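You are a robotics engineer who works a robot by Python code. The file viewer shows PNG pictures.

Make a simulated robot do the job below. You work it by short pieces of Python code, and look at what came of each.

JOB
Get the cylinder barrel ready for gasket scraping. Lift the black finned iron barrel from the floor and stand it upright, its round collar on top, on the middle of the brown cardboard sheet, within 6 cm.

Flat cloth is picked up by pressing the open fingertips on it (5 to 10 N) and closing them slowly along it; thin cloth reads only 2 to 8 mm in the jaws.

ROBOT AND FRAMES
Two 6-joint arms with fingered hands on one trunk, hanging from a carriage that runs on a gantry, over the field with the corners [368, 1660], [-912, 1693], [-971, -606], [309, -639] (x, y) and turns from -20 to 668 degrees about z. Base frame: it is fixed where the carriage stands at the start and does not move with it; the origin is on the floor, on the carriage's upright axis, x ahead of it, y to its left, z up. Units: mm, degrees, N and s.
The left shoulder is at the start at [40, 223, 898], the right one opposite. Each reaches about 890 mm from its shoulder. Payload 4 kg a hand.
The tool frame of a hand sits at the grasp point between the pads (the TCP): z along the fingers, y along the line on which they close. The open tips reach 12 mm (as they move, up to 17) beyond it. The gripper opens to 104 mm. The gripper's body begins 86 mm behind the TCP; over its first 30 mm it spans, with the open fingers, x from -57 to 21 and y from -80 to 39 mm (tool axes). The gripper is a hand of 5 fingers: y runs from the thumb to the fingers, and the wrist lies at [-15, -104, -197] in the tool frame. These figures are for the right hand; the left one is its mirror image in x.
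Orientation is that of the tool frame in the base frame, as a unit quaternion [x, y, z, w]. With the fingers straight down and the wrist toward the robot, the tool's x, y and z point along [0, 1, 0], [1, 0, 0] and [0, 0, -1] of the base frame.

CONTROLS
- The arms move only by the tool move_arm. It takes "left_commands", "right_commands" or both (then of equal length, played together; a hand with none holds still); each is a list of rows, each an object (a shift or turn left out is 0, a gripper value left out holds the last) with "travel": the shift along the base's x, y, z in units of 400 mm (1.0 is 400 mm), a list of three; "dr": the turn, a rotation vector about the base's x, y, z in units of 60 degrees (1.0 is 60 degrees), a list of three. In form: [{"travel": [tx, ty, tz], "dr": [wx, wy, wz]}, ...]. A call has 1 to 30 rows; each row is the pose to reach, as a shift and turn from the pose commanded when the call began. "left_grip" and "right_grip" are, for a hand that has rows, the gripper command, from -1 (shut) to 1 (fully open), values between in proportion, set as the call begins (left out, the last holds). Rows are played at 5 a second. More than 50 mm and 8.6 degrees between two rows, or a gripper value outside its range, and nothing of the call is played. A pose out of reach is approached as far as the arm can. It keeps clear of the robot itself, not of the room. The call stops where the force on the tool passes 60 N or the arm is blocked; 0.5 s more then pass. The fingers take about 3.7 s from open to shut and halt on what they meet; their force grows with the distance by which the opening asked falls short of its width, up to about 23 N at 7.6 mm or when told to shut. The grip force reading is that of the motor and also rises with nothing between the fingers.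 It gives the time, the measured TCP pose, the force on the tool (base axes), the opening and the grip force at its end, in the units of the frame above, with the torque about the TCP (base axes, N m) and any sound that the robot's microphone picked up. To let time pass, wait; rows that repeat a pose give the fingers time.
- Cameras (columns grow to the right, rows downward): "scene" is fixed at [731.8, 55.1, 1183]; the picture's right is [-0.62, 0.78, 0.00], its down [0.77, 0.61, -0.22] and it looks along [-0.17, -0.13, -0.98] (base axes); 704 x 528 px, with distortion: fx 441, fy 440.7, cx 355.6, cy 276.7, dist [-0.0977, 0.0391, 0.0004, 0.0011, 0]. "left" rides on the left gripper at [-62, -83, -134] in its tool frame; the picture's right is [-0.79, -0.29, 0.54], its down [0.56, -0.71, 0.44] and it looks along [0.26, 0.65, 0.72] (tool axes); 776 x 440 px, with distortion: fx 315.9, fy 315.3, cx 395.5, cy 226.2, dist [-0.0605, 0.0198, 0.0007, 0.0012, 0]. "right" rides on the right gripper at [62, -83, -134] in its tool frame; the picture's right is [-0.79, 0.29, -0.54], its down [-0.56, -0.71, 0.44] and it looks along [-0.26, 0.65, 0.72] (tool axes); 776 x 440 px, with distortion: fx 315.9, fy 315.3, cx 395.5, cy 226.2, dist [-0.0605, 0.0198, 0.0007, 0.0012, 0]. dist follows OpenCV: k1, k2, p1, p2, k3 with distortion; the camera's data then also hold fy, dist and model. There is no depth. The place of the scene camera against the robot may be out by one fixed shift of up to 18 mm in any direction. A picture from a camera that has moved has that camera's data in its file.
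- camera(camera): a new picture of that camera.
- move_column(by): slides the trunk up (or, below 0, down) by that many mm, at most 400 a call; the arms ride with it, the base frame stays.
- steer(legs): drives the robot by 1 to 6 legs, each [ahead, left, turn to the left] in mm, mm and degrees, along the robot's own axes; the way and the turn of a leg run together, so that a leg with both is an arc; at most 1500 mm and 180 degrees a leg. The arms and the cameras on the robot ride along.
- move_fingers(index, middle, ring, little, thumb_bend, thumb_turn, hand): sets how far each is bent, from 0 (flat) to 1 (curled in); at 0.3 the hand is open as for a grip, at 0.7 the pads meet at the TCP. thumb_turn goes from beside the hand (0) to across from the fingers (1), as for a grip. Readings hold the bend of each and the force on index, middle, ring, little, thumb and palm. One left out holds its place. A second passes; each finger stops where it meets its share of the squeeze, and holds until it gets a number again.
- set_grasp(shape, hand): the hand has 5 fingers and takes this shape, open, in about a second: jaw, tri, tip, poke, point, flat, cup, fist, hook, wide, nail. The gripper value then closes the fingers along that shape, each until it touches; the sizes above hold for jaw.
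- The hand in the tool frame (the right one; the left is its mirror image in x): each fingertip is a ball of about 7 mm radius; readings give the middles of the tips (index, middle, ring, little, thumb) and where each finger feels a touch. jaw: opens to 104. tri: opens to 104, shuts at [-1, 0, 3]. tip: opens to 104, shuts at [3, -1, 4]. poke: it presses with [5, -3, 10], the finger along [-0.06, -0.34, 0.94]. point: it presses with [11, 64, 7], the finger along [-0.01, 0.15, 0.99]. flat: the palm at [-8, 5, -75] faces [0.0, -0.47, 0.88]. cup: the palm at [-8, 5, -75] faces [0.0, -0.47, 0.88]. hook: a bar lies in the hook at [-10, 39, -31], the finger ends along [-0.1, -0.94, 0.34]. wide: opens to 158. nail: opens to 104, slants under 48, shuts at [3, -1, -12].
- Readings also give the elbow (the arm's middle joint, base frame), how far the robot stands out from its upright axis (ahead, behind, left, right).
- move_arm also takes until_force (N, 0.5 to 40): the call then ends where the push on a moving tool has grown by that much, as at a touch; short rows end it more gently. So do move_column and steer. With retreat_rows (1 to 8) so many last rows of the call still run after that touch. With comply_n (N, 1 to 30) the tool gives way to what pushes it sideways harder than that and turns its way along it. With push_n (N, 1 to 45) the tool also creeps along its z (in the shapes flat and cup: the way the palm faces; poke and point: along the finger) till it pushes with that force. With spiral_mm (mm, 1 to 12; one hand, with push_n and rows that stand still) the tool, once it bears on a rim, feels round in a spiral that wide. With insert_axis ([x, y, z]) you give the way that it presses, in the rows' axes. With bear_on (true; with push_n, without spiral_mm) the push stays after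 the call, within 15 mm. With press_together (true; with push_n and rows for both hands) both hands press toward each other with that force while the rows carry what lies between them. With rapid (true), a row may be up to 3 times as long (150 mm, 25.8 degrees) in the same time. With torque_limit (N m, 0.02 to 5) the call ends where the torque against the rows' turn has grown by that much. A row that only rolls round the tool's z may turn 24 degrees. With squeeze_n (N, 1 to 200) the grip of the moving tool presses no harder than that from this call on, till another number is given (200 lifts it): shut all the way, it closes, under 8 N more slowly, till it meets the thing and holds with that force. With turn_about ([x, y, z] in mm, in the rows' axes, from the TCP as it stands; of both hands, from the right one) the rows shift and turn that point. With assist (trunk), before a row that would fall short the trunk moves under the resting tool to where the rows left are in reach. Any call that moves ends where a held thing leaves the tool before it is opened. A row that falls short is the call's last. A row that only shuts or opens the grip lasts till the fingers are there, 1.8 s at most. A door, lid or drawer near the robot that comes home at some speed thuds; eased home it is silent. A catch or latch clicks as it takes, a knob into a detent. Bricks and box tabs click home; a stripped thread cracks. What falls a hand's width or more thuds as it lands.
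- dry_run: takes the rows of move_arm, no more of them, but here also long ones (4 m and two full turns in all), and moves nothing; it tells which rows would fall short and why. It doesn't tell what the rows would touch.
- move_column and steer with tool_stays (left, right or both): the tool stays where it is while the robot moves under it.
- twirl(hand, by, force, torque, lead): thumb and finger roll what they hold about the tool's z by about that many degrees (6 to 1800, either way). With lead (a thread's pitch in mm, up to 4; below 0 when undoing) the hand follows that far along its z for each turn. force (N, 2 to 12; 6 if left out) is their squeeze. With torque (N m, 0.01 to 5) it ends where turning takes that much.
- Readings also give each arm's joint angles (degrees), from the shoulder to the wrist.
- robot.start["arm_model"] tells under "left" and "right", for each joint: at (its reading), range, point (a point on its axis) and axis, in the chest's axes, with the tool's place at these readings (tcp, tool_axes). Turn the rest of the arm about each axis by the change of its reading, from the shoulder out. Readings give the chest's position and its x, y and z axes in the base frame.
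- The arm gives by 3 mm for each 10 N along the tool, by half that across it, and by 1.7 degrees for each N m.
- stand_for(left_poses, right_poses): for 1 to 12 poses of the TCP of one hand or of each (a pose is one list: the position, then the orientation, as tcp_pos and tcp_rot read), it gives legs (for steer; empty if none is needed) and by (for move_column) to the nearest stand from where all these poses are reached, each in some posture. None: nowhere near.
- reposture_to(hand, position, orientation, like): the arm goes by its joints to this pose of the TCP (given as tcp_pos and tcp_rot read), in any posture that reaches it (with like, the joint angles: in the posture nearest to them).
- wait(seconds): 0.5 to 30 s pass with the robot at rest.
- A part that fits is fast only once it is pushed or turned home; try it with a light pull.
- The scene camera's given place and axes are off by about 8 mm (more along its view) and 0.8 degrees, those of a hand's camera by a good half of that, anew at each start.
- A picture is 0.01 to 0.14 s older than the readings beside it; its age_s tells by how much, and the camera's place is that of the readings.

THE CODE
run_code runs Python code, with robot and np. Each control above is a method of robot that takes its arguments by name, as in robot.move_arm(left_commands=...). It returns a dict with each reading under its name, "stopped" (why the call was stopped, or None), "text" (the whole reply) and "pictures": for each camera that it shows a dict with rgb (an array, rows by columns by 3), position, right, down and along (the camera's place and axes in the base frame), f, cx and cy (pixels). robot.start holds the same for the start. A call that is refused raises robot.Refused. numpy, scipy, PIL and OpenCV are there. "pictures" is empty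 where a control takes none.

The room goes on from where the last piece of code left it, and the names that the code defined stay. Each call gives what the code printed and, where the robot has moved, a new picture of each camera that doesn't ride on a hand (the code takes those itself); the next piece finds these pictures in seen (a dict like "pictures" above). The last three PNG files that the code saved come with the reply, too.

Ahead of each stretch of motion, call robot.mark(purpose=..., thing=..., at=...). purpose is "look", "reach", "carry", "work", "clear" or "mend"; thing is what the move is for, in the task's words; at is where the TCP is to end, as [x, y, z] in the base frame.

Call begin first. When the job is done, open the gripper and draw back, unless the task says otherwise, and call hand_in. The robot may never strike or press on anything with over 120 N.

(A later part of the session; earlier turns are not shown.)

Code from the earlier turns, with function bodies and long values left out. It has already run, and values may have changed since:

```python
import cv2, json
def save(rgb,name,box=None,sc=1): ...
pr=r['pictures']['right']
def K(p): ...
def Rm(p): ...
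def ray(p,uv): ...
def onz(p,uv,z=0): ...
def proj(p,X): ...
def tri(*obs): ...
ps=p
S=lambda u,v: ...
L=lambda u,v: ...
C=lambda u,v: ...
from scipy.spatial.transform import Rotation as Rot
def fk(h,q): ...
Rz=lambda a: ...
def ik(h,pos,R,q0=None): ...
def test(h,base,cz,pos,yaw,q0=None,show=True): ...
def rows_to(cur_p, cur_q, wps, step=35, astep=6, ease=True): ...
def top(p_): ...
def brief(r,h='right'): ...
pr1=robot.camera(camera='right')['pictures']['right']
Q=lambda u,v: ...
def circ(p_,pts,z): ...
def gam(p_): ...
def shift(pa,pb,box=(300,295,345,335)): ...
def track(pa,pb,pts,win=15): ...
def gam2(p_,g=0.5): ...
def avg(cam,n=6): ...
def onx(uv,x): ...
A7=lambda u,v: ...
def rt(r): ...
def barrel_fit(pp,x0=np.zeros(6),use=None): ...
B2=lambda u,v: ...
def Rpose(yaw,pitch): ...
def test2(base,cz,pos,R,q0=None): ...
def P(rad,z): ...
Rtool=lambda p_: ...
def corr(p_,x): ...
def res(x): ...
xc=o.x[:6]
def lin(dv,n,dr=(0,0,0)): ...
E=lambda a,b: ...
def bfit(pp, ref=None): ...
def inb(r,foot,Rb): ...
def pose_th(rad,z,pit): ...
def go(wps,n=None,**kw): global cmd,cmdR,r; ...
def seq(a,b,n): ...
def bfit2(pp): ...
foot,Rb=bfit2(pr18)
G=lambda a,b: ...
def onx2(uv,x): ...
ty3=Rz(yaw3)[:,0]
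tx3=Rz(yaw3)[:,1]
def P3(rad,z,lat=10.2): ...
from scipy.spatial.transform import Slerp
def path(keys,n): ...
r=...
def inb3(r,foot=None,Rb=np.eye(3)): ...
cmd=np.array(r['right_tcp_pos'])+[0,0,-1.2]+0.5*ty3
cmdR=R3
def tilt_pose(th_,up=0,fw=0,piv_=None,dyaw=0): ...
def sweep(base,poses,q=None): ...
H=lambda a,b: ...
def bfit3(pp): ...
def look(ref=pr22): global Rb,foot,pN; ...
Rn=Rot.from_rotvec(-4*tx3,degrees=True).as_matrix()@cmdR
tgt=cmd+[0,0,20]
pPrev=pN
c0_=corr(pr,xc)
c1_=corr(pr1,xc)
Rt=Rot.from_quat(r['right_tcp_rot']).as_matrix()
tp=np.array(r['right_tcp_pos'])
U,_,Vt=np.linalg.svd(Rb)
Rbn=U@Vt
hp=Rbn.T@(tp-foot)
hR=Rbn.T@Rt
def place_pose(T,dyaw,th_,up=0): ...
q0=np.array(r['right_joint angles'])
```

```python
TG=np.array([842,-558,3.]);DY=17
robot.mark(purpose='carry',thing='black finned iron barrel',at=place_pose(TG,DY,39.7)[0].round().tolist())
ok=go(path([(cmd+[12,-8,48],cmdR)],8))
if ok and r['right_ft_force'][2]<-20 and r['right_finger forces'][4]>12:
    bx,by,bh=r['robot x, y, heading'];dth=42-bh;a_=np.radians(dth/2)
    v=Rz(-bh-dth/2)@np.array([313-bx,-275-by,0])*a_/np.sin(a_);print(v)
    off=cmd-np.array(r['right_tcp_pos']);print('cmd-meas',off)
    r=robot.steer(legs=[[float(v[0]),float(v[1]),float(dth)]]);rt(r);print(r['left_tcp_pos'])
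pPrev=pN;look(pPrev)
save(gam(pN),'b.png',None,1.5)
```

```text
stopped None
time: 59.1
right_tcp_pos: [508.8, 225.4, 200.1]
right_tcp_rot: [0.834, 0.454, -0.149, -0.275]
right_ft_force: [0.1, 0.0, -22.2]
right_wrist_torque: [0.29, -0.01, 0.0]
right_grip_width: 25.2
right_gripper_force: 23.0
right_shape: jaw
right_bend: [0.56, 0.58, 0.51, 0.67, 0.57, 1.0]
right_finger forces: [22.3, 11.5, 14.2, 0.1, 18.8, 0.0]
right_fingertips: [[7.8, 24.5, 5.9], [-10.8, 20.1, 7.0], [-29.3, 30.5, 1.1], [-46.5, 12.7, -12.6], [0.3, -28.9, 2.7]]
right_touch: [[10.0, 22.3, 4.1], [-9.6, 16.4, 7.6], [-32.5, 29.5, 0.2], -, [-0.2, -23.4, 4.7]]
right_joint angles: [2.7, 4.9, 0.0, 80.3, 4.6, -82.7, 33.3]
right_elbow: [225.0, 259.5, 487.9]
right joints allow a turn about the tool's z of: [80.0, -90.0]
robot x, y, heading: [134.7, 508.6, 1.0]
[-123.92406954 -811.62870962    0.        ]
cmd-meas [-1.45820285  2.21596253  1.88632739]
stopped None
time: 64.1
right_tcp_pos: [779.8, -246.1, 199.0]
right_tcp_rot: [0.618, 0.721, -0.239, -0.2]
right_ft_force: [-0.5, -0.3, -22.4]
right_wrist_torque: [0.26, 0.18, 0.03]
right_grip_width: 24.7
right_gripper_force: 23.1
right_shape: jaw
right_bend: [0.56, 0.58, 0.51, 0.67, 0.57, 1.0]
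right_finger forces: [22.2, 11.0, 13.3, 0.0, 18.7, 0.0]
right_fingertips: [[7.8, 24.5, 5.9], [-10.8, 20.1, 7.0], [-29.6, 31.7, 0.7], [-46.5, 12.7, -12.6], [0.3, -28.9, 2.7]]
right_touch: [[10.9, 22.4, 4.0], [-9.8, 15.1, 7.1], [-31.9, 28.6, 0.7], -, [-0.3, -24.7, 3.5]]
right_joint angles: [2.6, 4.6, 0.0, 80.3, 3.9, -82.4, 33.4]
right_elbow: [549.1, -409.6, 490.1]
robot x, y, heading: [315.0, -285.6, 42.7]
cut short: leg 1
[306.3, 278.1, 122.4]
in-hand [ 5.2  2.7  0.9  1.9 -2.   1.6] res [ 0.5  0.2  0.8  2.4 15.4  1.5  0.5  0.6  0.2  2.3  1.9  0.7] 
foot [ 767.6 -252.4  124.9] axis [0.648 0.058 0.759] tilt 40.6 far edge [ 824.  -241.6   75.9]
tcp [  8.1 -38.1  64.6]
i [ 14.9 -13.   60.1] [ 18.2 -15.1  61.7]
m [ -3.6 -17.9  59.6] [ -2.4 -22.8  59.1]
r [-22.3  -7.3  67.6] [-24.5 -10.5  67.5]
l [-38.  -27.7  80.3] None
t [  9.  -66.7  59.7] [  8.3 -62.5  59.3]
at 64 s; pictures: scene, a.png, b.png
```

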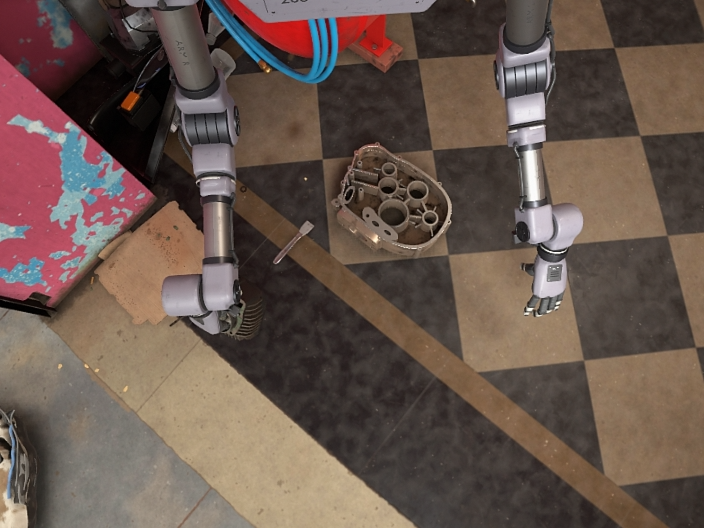

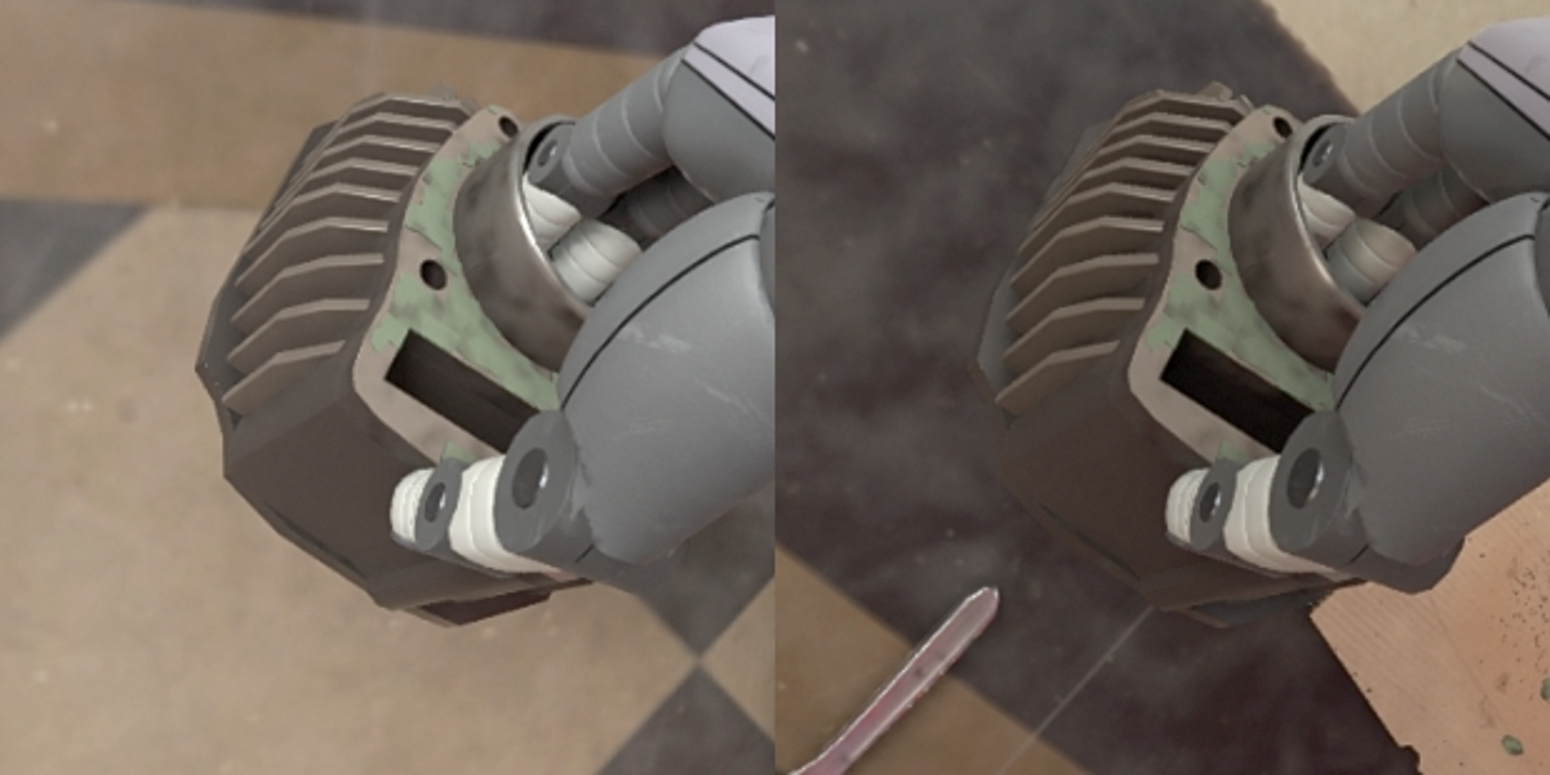

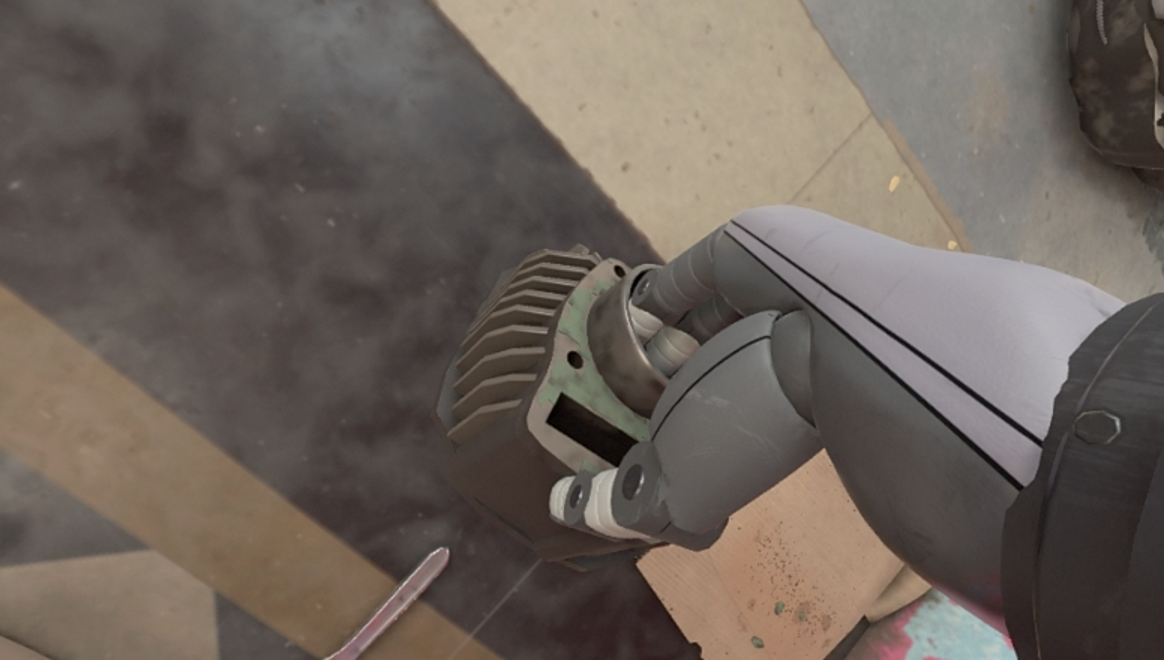

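```python
gb=Rbn.T@np.array([0,0,1.]);dirn=-np.r_[gb[:2],0];dirn/=np.linalg.norm(dirn);axb=np.cross([0,0,1.],dirn);TH0=np.degrees(np.arccos(gb[2]));print(TH0,np.degrees(np.arctan2(dirn[1],dirn[0])))
def place_pose(T,dyaw,th_,up=0,fw=0):
    Z=Rz(dyaw);D=Rot.from_rotvec(axb*th_,degrees=True).as_matrix();pv=76*dirn
    return np.array(T)+Z@(pv+D@(hp-pv)+fw*dirn)+[0,0,up],Z@D@hR
cmd=np.array(r['right_tcp_pos']);cmdR=Rot.from_quat(r['right_tcp_rot']).as_matrix()
pA,RA=place_pose(TG,DY,TH0,14)
mid=cmd+(pA-cmd)*0.8;mid[2]=pA[2]+30
Rmid=Slerp([0,1],Rot.from_matrix([cmdR,RA]))(0.8).as_matrix()
allp=[(mid,Rmid),(pA,RA)]+[place_pose(TG,DY,t,-3) for t in (TH0,30,20,10,0)]+[place_pose(TG,DY,0,70)]
print(robot.dry_run(right_commands=[{'travel':((p_-cmd)/400).tolist(),'dr':(Rot.from_matrix(R_@cmdR.T).as_rotvec(degrees=True)/60).tolist()} for p_,R_ in allp])['text'])
sweep(r['robot x, y, heading'],list(enumerate(allp)))
robot.mark(purpose='carry',thing='black finned iron barrel',at=pA.round().tolist())
ok=go(path([(mid,Rmid),(pA,RA)],22))
pPrev=pN;pN=robot.camera(camera='right')['pictures']['right']
save(np.hstack([gam(a)[130:440,210:520] for a in (pPrev,pN)]),'a.png',None,2.5);save(gam(pN),'b.png',None,1.5);print(cmd)
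```

```text
39.7064978776646 -38.69941474901895
every row is in reach
right fingertips at the last pose, as now bent (base frame): [[829.0, -537.0, 138.0], [819.0, -553.0, 137.0], [824.0, -574.0, 144.0], [801.0, -583.0, 157.0], [776.0, -528.0, 138.0]]
0 [ 851. -500.  177.] err 0.0 q [-13.  36.   0.  74.  39. -64.  44.] el [ 610. -594.  552.] wr [ 881. -521.  397.]
1 [ 869. -563.  147.] err 0.0 q [ -7.  38.   0.  54.  47. -56.  34.] el [ 637. -579.  555.] wr [ 897. -587.  367.]
2 [ 869. -563.  130.] err 0.0 q [ -2.  36.   0.  46.  46. -54.  30.] el [ 647. -556.  549.] wr [ 897. -587.  350.]
3 [ 849. -555.  119.] err 0.0 q [-14.  33.   0.  61.  31. -46.  47.] el [ 592. -585.  540.] wr [ 842. -565.  343.]
4 [ 831. -548.  105.] err 0.0 q [-19.  27.   0.  64.  10. -38.  63.] el [ 548. -585.  529.] wr [ 788. -544.  325.]
5 [ 815. -542.   88.] err 0.0 q [-20.  21.   0.  58. -20. -29.  85.] el [ 517. -569.  517.] wr [ 737. -524.  297.]
6 [ 803. -537.   68.] err 0.0 q [-19.  18.   0.  45. -62. -24. 125.] el [ 510. -552.  509.] wr [ 692. -506.  260.]
7 [ 803. -537.  141.] err 0.0 q [-31.  20.   0.  73. -37. -37. 101.] el [ 475. -604.  536.] wr [ 692. -506.  333.]
stopped None
time: 68.9
right_tcp_pos: [868.6, -560.9, 147.3]
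right_tcp_rot: [0.764, 0.564, -0.186, -0.252]
right_ft_force: [-0.1, -0.5, -23.1]
right_wrist_torque: [0.25, 0.07, -0.05]
right_grip_width: 24.7
right_gripper_force: 22.5
right_shape: jaw
right_bend: [0.56, 0.58, 0.5, 0.67, 0.57, 1.0]
right_finger forces: [21.4, 11.5, 10.6, 0.1, 18.3, 0.0]
right_fingertips: [[7.8, 24.5, 5.9], [-10.5, 20.9, 6.7], [-29.3, 33.8, 0.9], [-46.5, 12.7, -12.6], [0.3, -28.9, 2.7]]
right_touch: [[9.4, 22.6, 3.6], [-9.7, 15.7, 7.5], [-32.7, 30.5, 1.1], -, [-0.7, -23.9, 4.0]]
right_joint angles: [-6.4, 38.1, 0.0, 53.4, 47.3, -55.8, 33.8]
right_elbow: [639.4, -575.1, 557.0]
right joints allow a turn about the tool's z of: [40.0, -30.0]
robot x, y, heading: [315.0, -285.6, 42.7]
[ 869.05871838 -563.2442538   146.53833912]
at 69 s; pictures: scene, a.png, b.png
```

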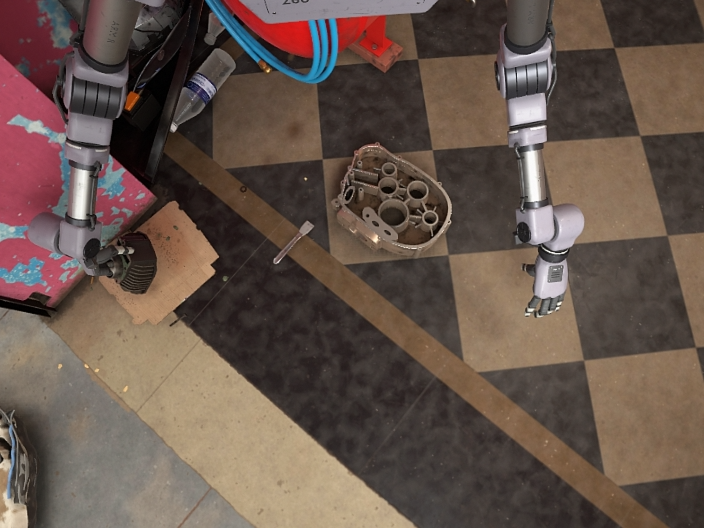

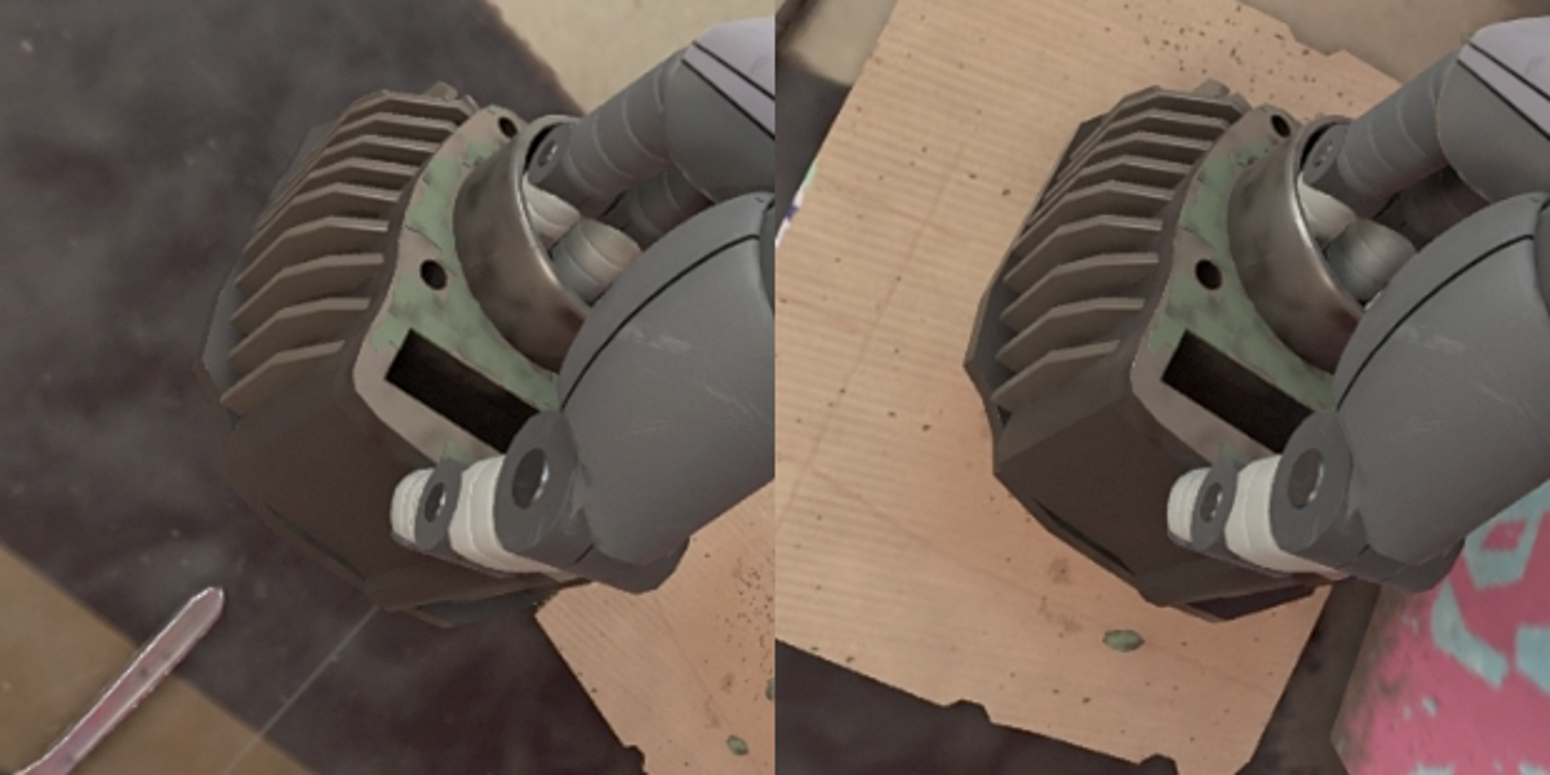

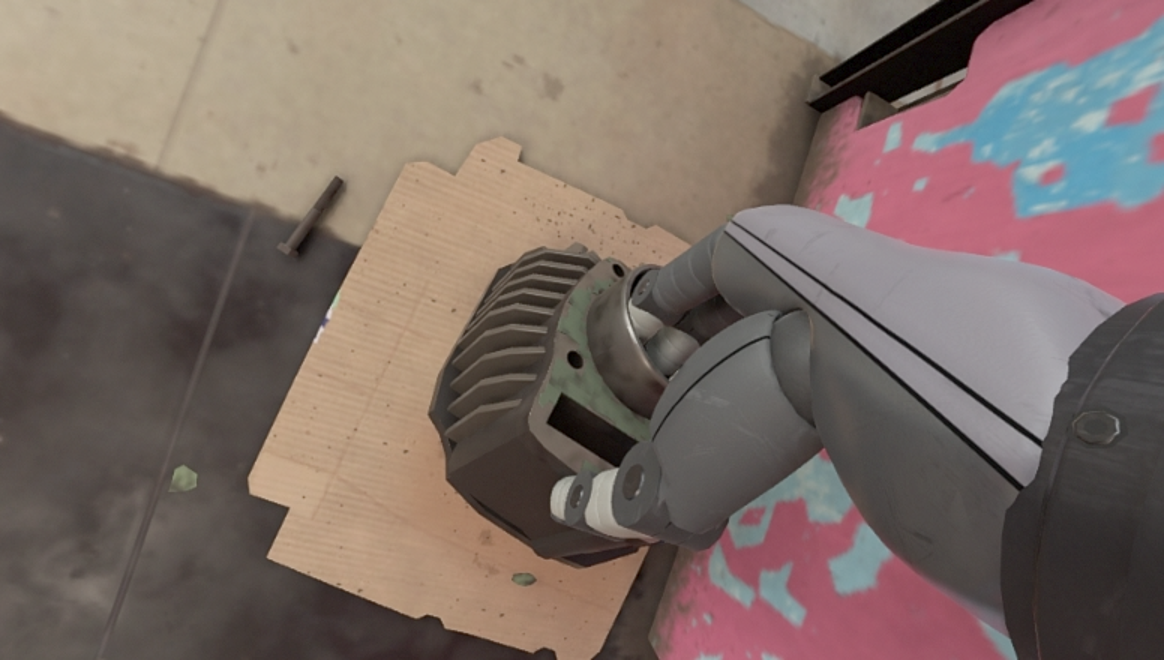

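```python
robot.mark(purpose='carry',thing='black finned iron barrel',at=place_pose(TG,DY,0)[0].round().tolist())
ok=go([place_pose(TG,DY,*v) for v in [(39.5,12.5),(39,10),(38,7),(36.5,4),(34.5,2),(32,1),(29.5,.5),(27,0),(25,0),(24,0)]])
pPrev=pN;look(pPrev)
```

```text
stopped None
time: 71.2
right_tcp_pos: [838.4, -547.0, 116.8]
right_tcp_rot: [0.792, 0.583, -0.117, -0.139]
right_ft_force: [-1.1, 3.0, -16.9]
right_wrist_torque: [0.05, 0.1, 0.03]
right_grip_width: 24.7
right_gripper_force: 22.7
right_shape: jaw
right_bend: [0.56, 0.58, 0.51, 0.67, 0.57, 1.0]
right_finger forces: [17.4, 9.6, 7.7, 0.1, 21.5, 0.1]
right_fingertips: [[7.7, 24.4, 5.5], [-10.1, 19.8, 7.1], [-29.1, 32.3, 0.9], [-46.5, 12.7, -12.6], [0.3, -28.9, 2.7]]
right_touch: [[10.7, 21.4, 4.5], [-10.6, 15.6, 6.1], [-32.4, 29.6, 1.4], -, [0.1, -24.2, 4.7]]
right_joint angles: [-18.3, 30.0, 0.0, 65.2, 19.1, -41.6, 57.3]
right_elbow: [567.5, -591.5, 538.0]
right joints allow a turn about the tool's z of: [70.0, -30.0]
robot x, y, heading: [315.0, -285.6, 42.7]
in-hand [10.1  1.1 -4.5  2.8 -3.6  2.1] res [0.2 0.7 0.7 0.9 1.  0.5 0.8 2.5 0.4 1.2 1.6 0.9] 
foot [ 846.6 -554.5   34.5] axis [ 0.377 -0.175  0.91 ] tilt 24.5 far edge [ 913.  -572.7    3.5]
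tcp [ 10.  -42.8  70.5]
i [ 16.4 -17.8  65.9] [ 19.6 -20.8  66.5]
m [ -1.3 -23.   65.4] [ -1.6 -27.3  66.2]
r [-20.1 -11.6  73.8] [-23.4 -14.4  73.4]
l [-35.7 -32.6  87.4] None
t [ 11.  -71.5  66. ] [ 10.5 -66.7  64.3]
at 72 s; pictures: scene, a.png
```

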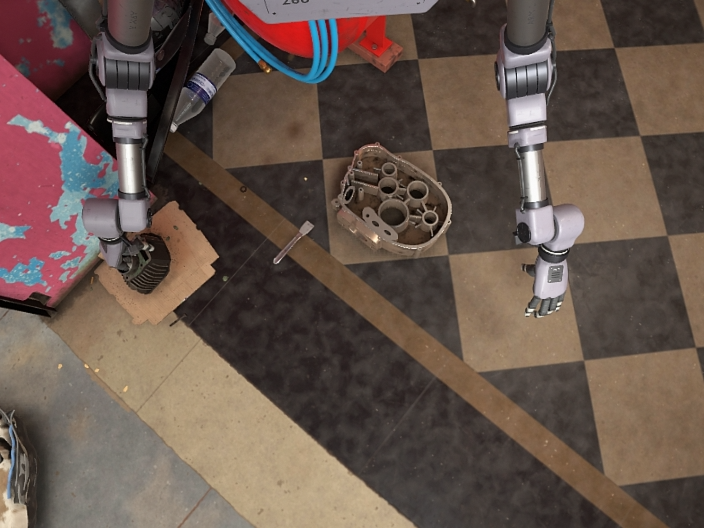

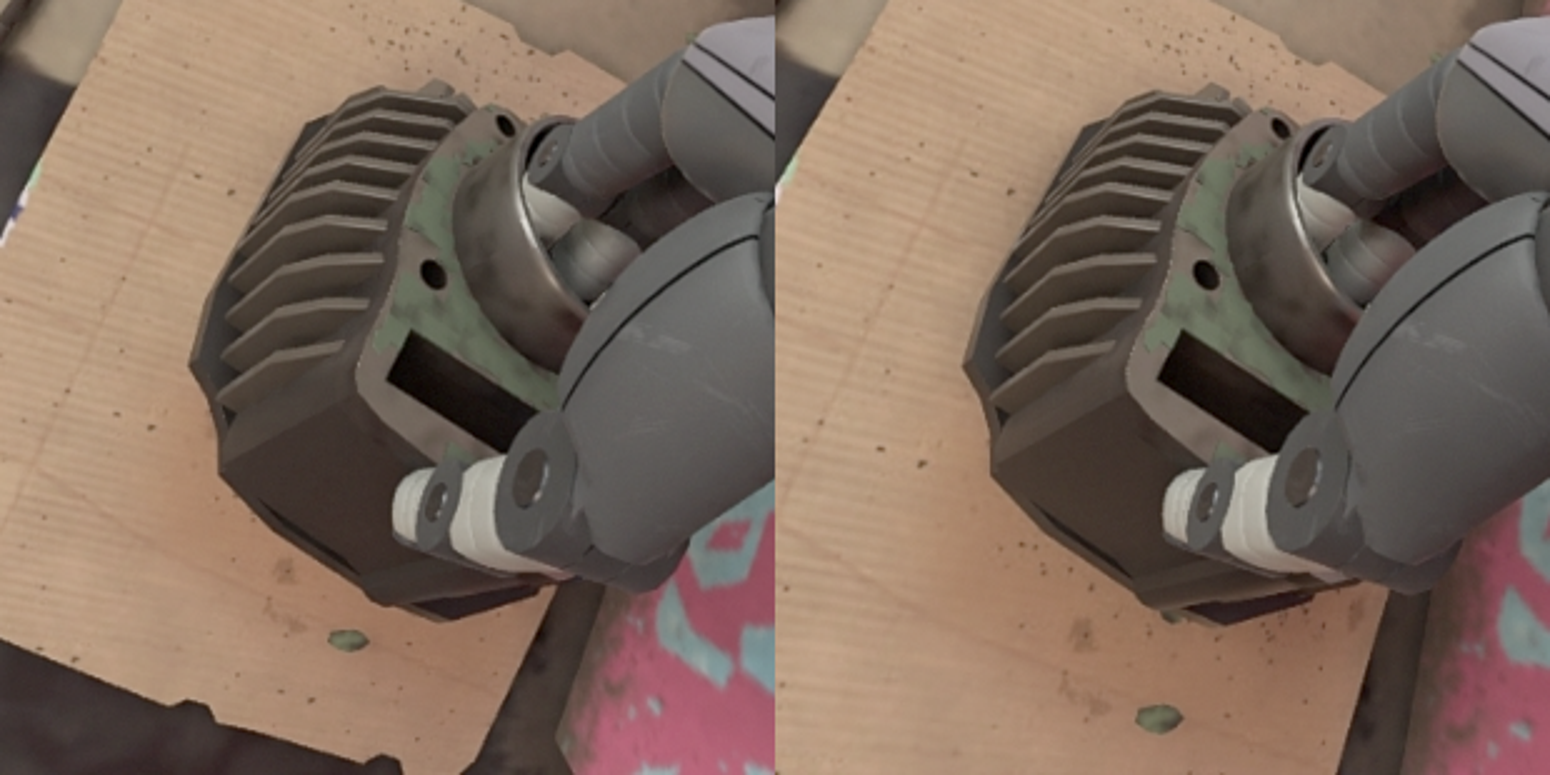

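```python
robot.mark(purpose='carry',thing='black finned iron barrel',at=place_pose(TG,DY,0)[0].round().tolist())
ok=go([place_pose(TG,DY,*v) for v in [(23,0,0),(21,0,.5),(18.3,0,1),(15.3,0,1),(12.3,0,1),(9.3,0,1),(6.5,0,1),(4,0,1),(2,0,1),(.7,-.5,.7),(0,-2,.3),(0,-4,0),(0,-5.5,0)]])
pPrev=pN;look(pPrev)
```

```text
stopped None
time: 74.6
right_tcp_pos: [806.0, -534.3, 73.5]
right_tcp_rot: [0.807, 0.589, -0.008, 0.041]
right_ft_force: [-2.5, 1.9, 5.1]
right_wrist_torque: [-0.11, 0.17, 0.03]
right_grip_width: 26.4
right_gripper_force: 23.2
right_shape: jaw
right_bend: [0.58, 0.6, 0.52, 0.67, 0.57, 1.0]
right_finger forces: [14.0, 8.0, 8.8, 0.0, 24.2, 0.1]
right_fingertips: [[7.6, 21.9, 3.8], [-10.0, 18.4, 6.0], [-28.9, 31.5, -0.2], [-46.5, 12.7, -12.6], [0.2, -32.3, 3.2]]
right_touch: [[9.8, 18.8, 4.2], [-10.4, 13.1, 5.8], [-32.2, 28.0, -0.2], -, [-1.5, -27.3, 2.8]]
right_joint angles: [-19.2, 18.0, 0.0, 46.2, -60.4, -25.0, 122.9]
right_elbow: [509.7, -552.4, 512.4]
right joints allow a turn about the tool's z of: [90.0, -10.0]
robot x, y, heading: [315.0, -285.6, 42.7]
in-hand [ 5.9  1.7 -3.7  2.1 -2.1  2.4] res [0.2 0.6 0.4 0.7 0.8 0.5 0.7 1.5 0.4 1.2 0.7 0.6] 
foot [ 841.7 -555.3    3.8] axis [0.018 0.005 1.   ] tilt 1.1 far edge [ 914.4 -575.4    2.6]
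tcp [ 10.  -41.1  69.1]
i [ 16.6 -18.7  66.6] [ 18.9 -21.6  65.8]
m [ -1.  -22.8  65. ] [ -1.2 -28.1  64.8]
r [-20.  -11.   73.1] [-23.2 -14.6  73. ]
l [-36.2 -31.3  85. ] None
t [ 11.3 -73.1  63.6] [  9.5 -68.2  64.5]
at 75 s; pictures: scene, a.png
```

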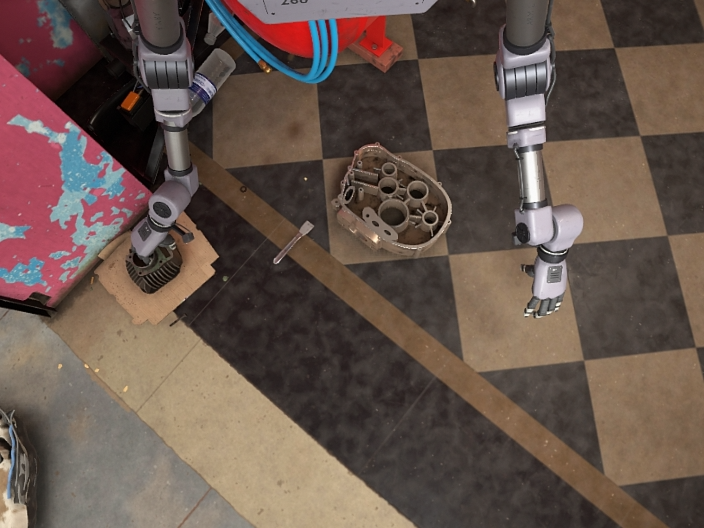

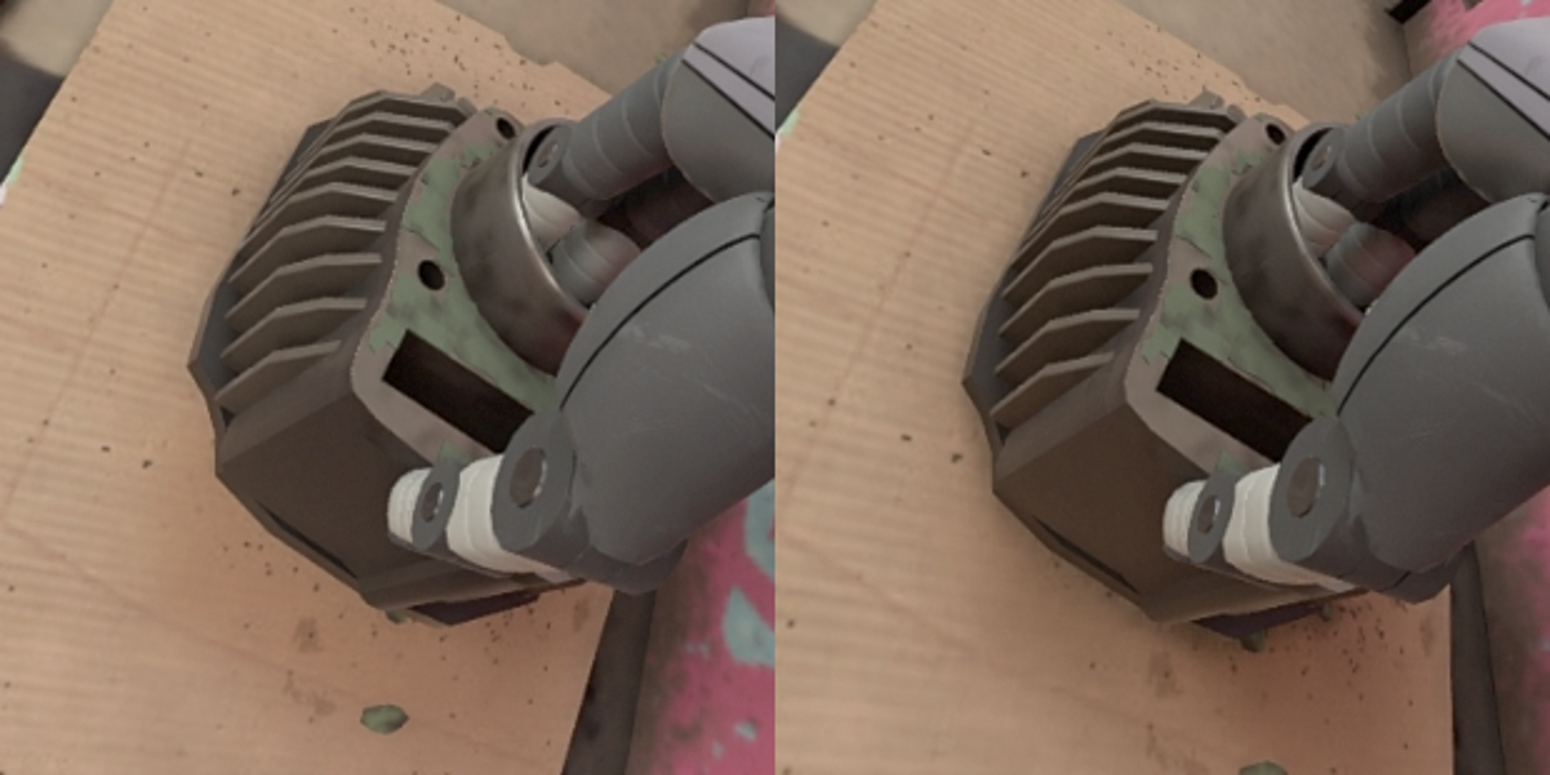

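```python
tyN=Rz(DY)@ty3
robot.mark(purpose='clear',thing='black finned iron barrel',at=(cmd+[0,0,52]).round().tolist())
c_=cmd.copy()
wp=[(c_+[0,0,z]-b*tyN,cmdR) for z,b in [(.5,0),(1,.5),(1,1),(1.5,1),(3,1),(8,1),(16,1),(26,1),(37,1),(47,1),(52,1)]]
ok=go(wp,right_grip=0.2)
if ok and max(r['right_finger forces'])<1 and abs(r['right_ft_force'][2])<3:
    end=np.array([700,-330,230.]);robot.mark(purpose='clear',thing='black finned iron barrel',at=end.tolist())
    ok=go(path([(cmd+[-8,10,35],cmdR),(end,Rpose(-5,0))],13),right_grip=1)
pE=robot.camera(camera='right')['pictures']['right'];save(gam(pE),'a.png',None,1.5)
pS=robot.camera(camera='scene')['pictures']['scene'];save(np.hstack([gam(a)[170:350,70:250] for a in (ps,pS)]),'b.png',None,4.2)
pL=robot.camera(camera='left')['pictures']['left'];save(gam(pL),'c.png')
```

```text
stopped None
time: 80.8
right_tcp_pos: [801.3, -536.7, 118.0]
right_tcp_rot: [0.808, 0.588, -0.006, 0.036]
right_ft_force: [0.3, 0.1, 0.4]
right_wrist_torque: [0.0, 0.0, -0.01]
right_grip_width: 61.7
right_gripper_force: 0.3
right_shape: jaw
right_bend: [0.46, 0.46, 0.46, 0.46, 0.46, 0.99]
right_finger forces: [0.0, 0.0, 0.1, 0.1, 0.0, 0.0]
right_fingertips: [[9.1, 37.7, 3.7], [-10.4, 38.1, 3.6], [-27.9, 38.6, 0.2], [-50.8, 39.4, -11.8], [0.1, -38.1, 3.5]]
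right_joint angles: [-27.8, 19.3, 0.0, 65.6, -42.9, -32.8, 106.6]
right_elbow: [482.0, -589.6, 526.5]
right joints allow a turn about the tool's z of: [120.0, -20.0]
robot x, y, heading: [315.0, -285.6, 42.7]
stopped None
time: 83.7
right_tcp_pos: [699.1, -329.6, 230.3]
right_tcp_rot: [0.738, 0.674, 0.0, 0.0]
right_ft_force: [0.5, -0.3, 0.1]
right_wrist_torque: [-0.01, 0.03, -0.04]
right_grip_width: 98.4
right_gripper_force: 0.1
right_shape: jaw
right_bend: [0.3, 0.3, 0.3, 0.31, 0.34, 0.98]
right_finger forces: [0.1, 0.0, 0.1, 0.0, 0.0, 0.0]
right_fingertips: [[10.3, 58.5, 2.6], [-9.7, 58.4, 4.9], [-30.4, 59.3, 0.2], [-54.2, 53.4, -17.5], [0.3, -60.2, 1.7]]
right_joint angles: [-33.2, -8.9, 0.0, 103.1, -43.6, -48.1, 65.1]
right_elbow: [344.3, -490.3, 528.9]
right joints allow a turn about the tool's z of: [0.0, -180.0]
robot x, y, heading: [315.0, -285.6, 42.7]
at 84 s; pictures: scene, a.png, b.png, c.png
```

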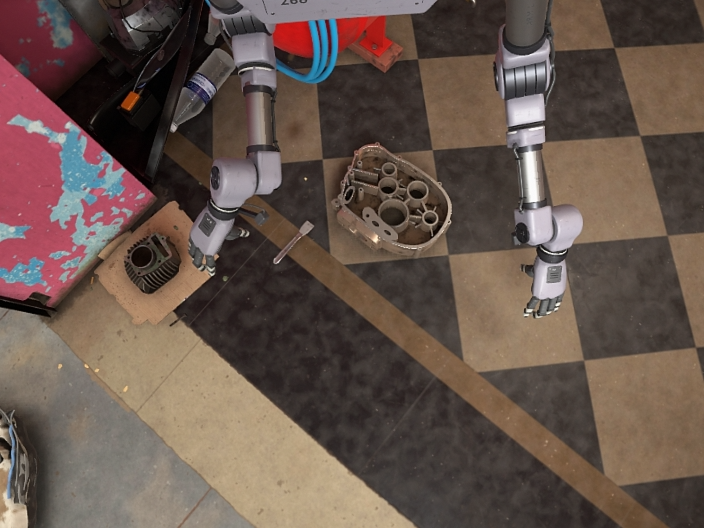

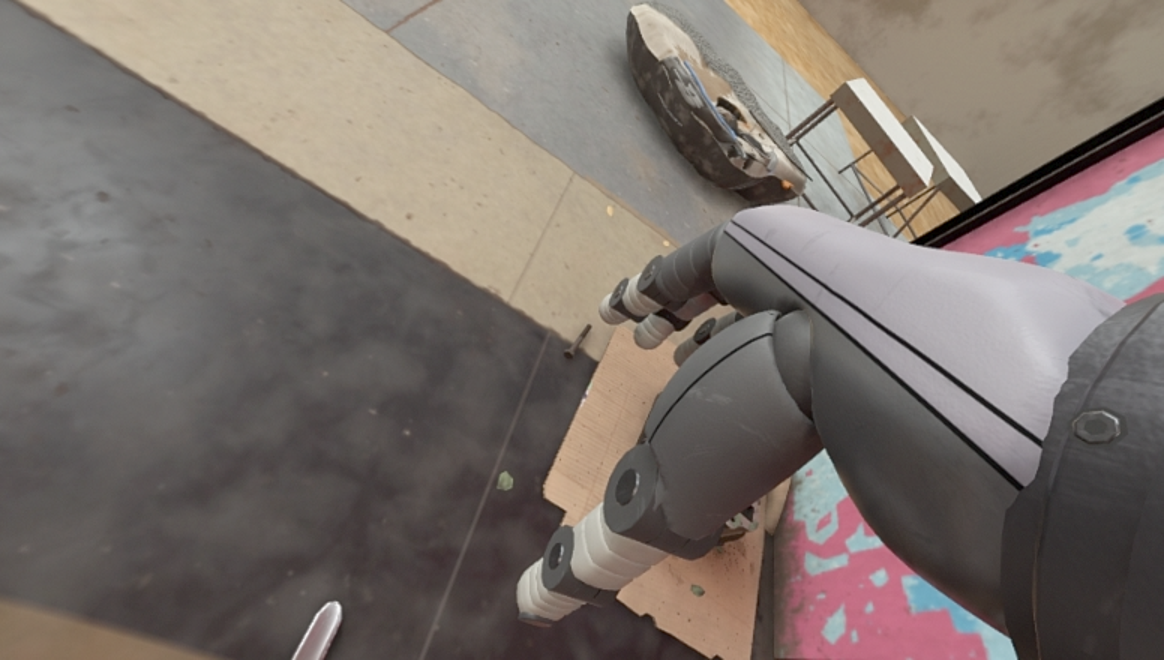

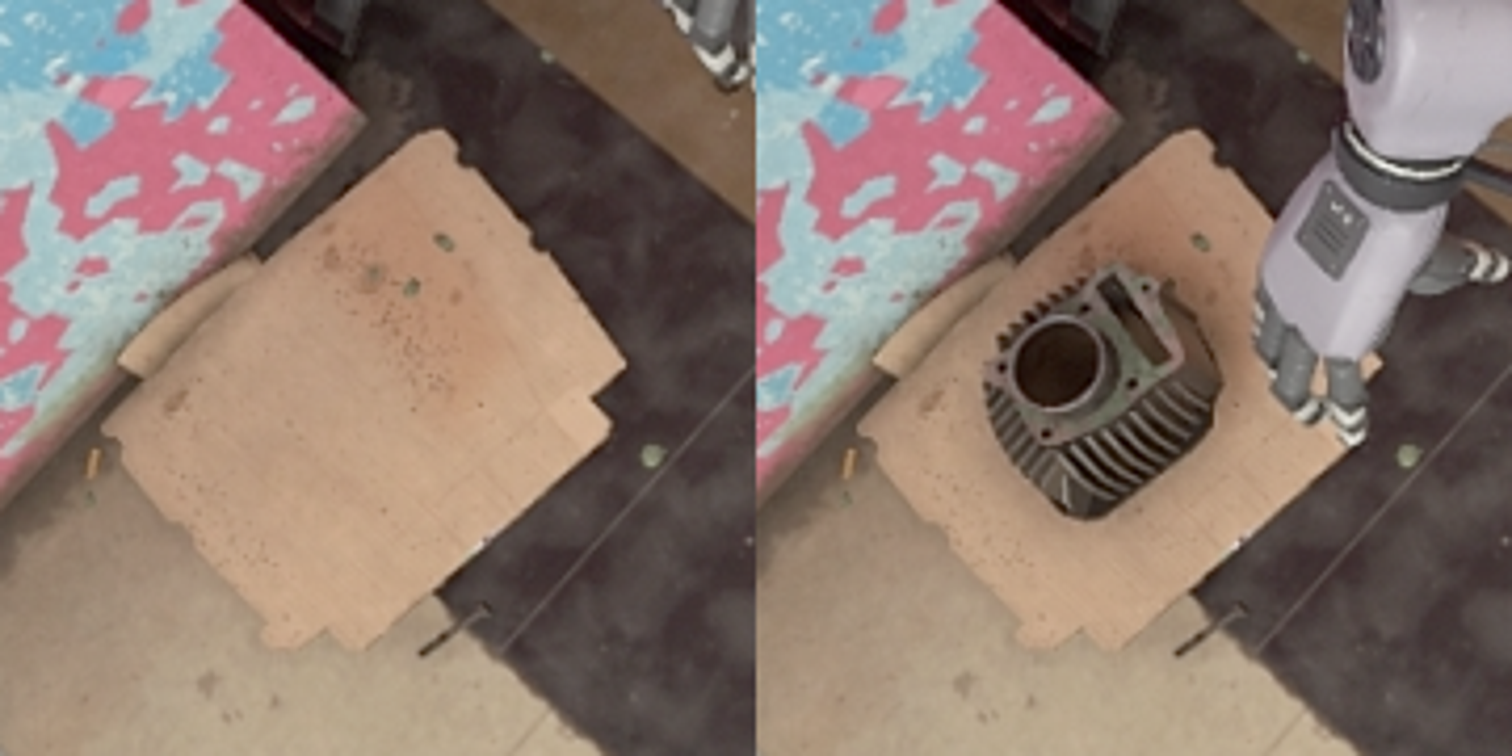

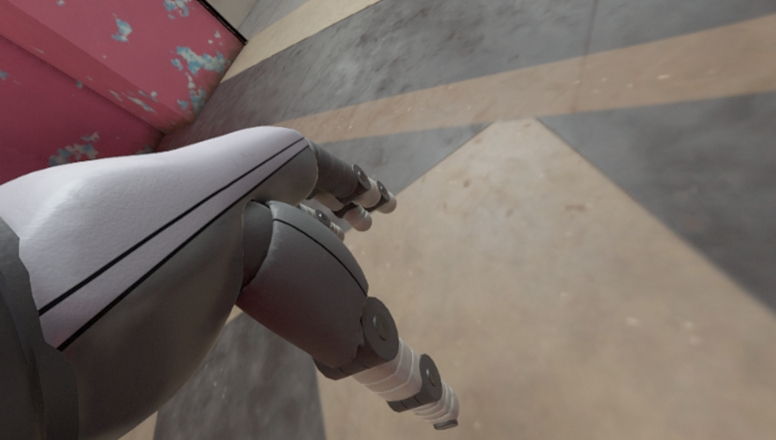

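```python
cc_=onz(pS,(70+(1058-756)/4.2-.5,170+363/4.2-.5),95);print(cc_.round(1),np.linalg.norm(cc_[:2]-[845.3,-571.5]).round(1))
dd=np.abs(cv2.GaussianBlur(np.asarray(pS['rgb'],np.float32),(0,0),1)-cv2.GaussianBlur(np.asarray(ps['rgb'],np.float32),(0,0),1)).max(-1)
save(np.clip(dd*4,0,255),'a.png',None,1.5)
```

```text
[ 848.  -567.8   95. ] 4.5
at 84 s; pictures: a.png
```

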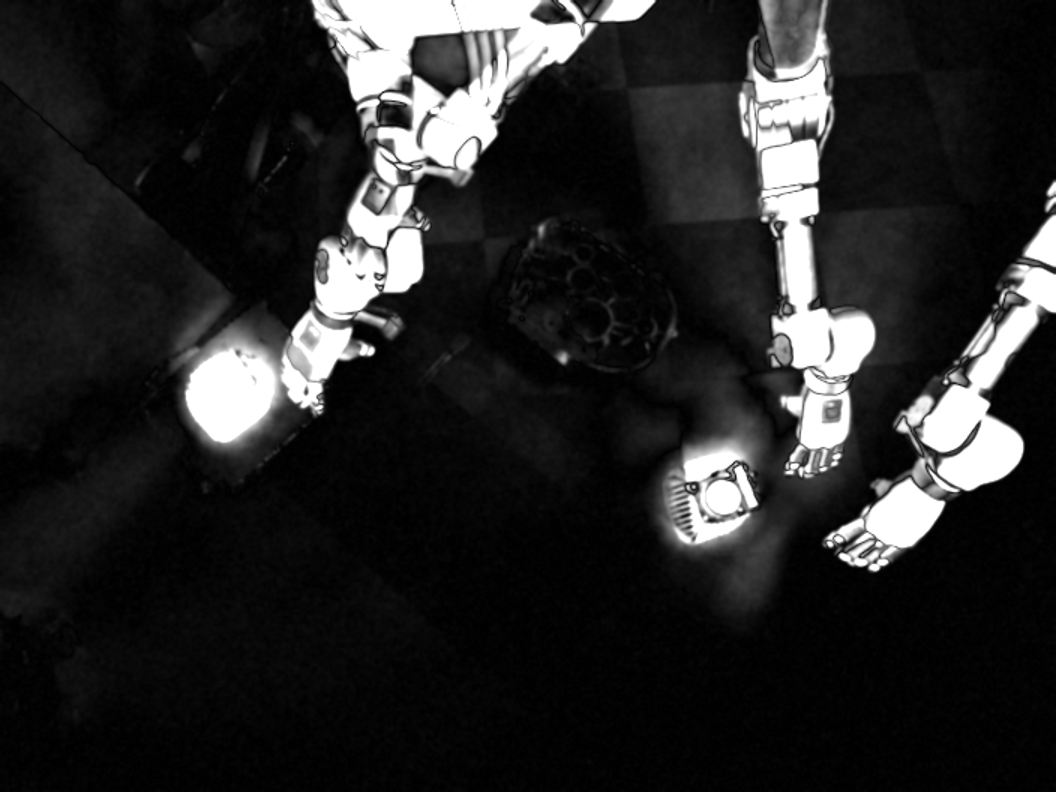

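Request:
hand_in()

```text
Handed in.
```

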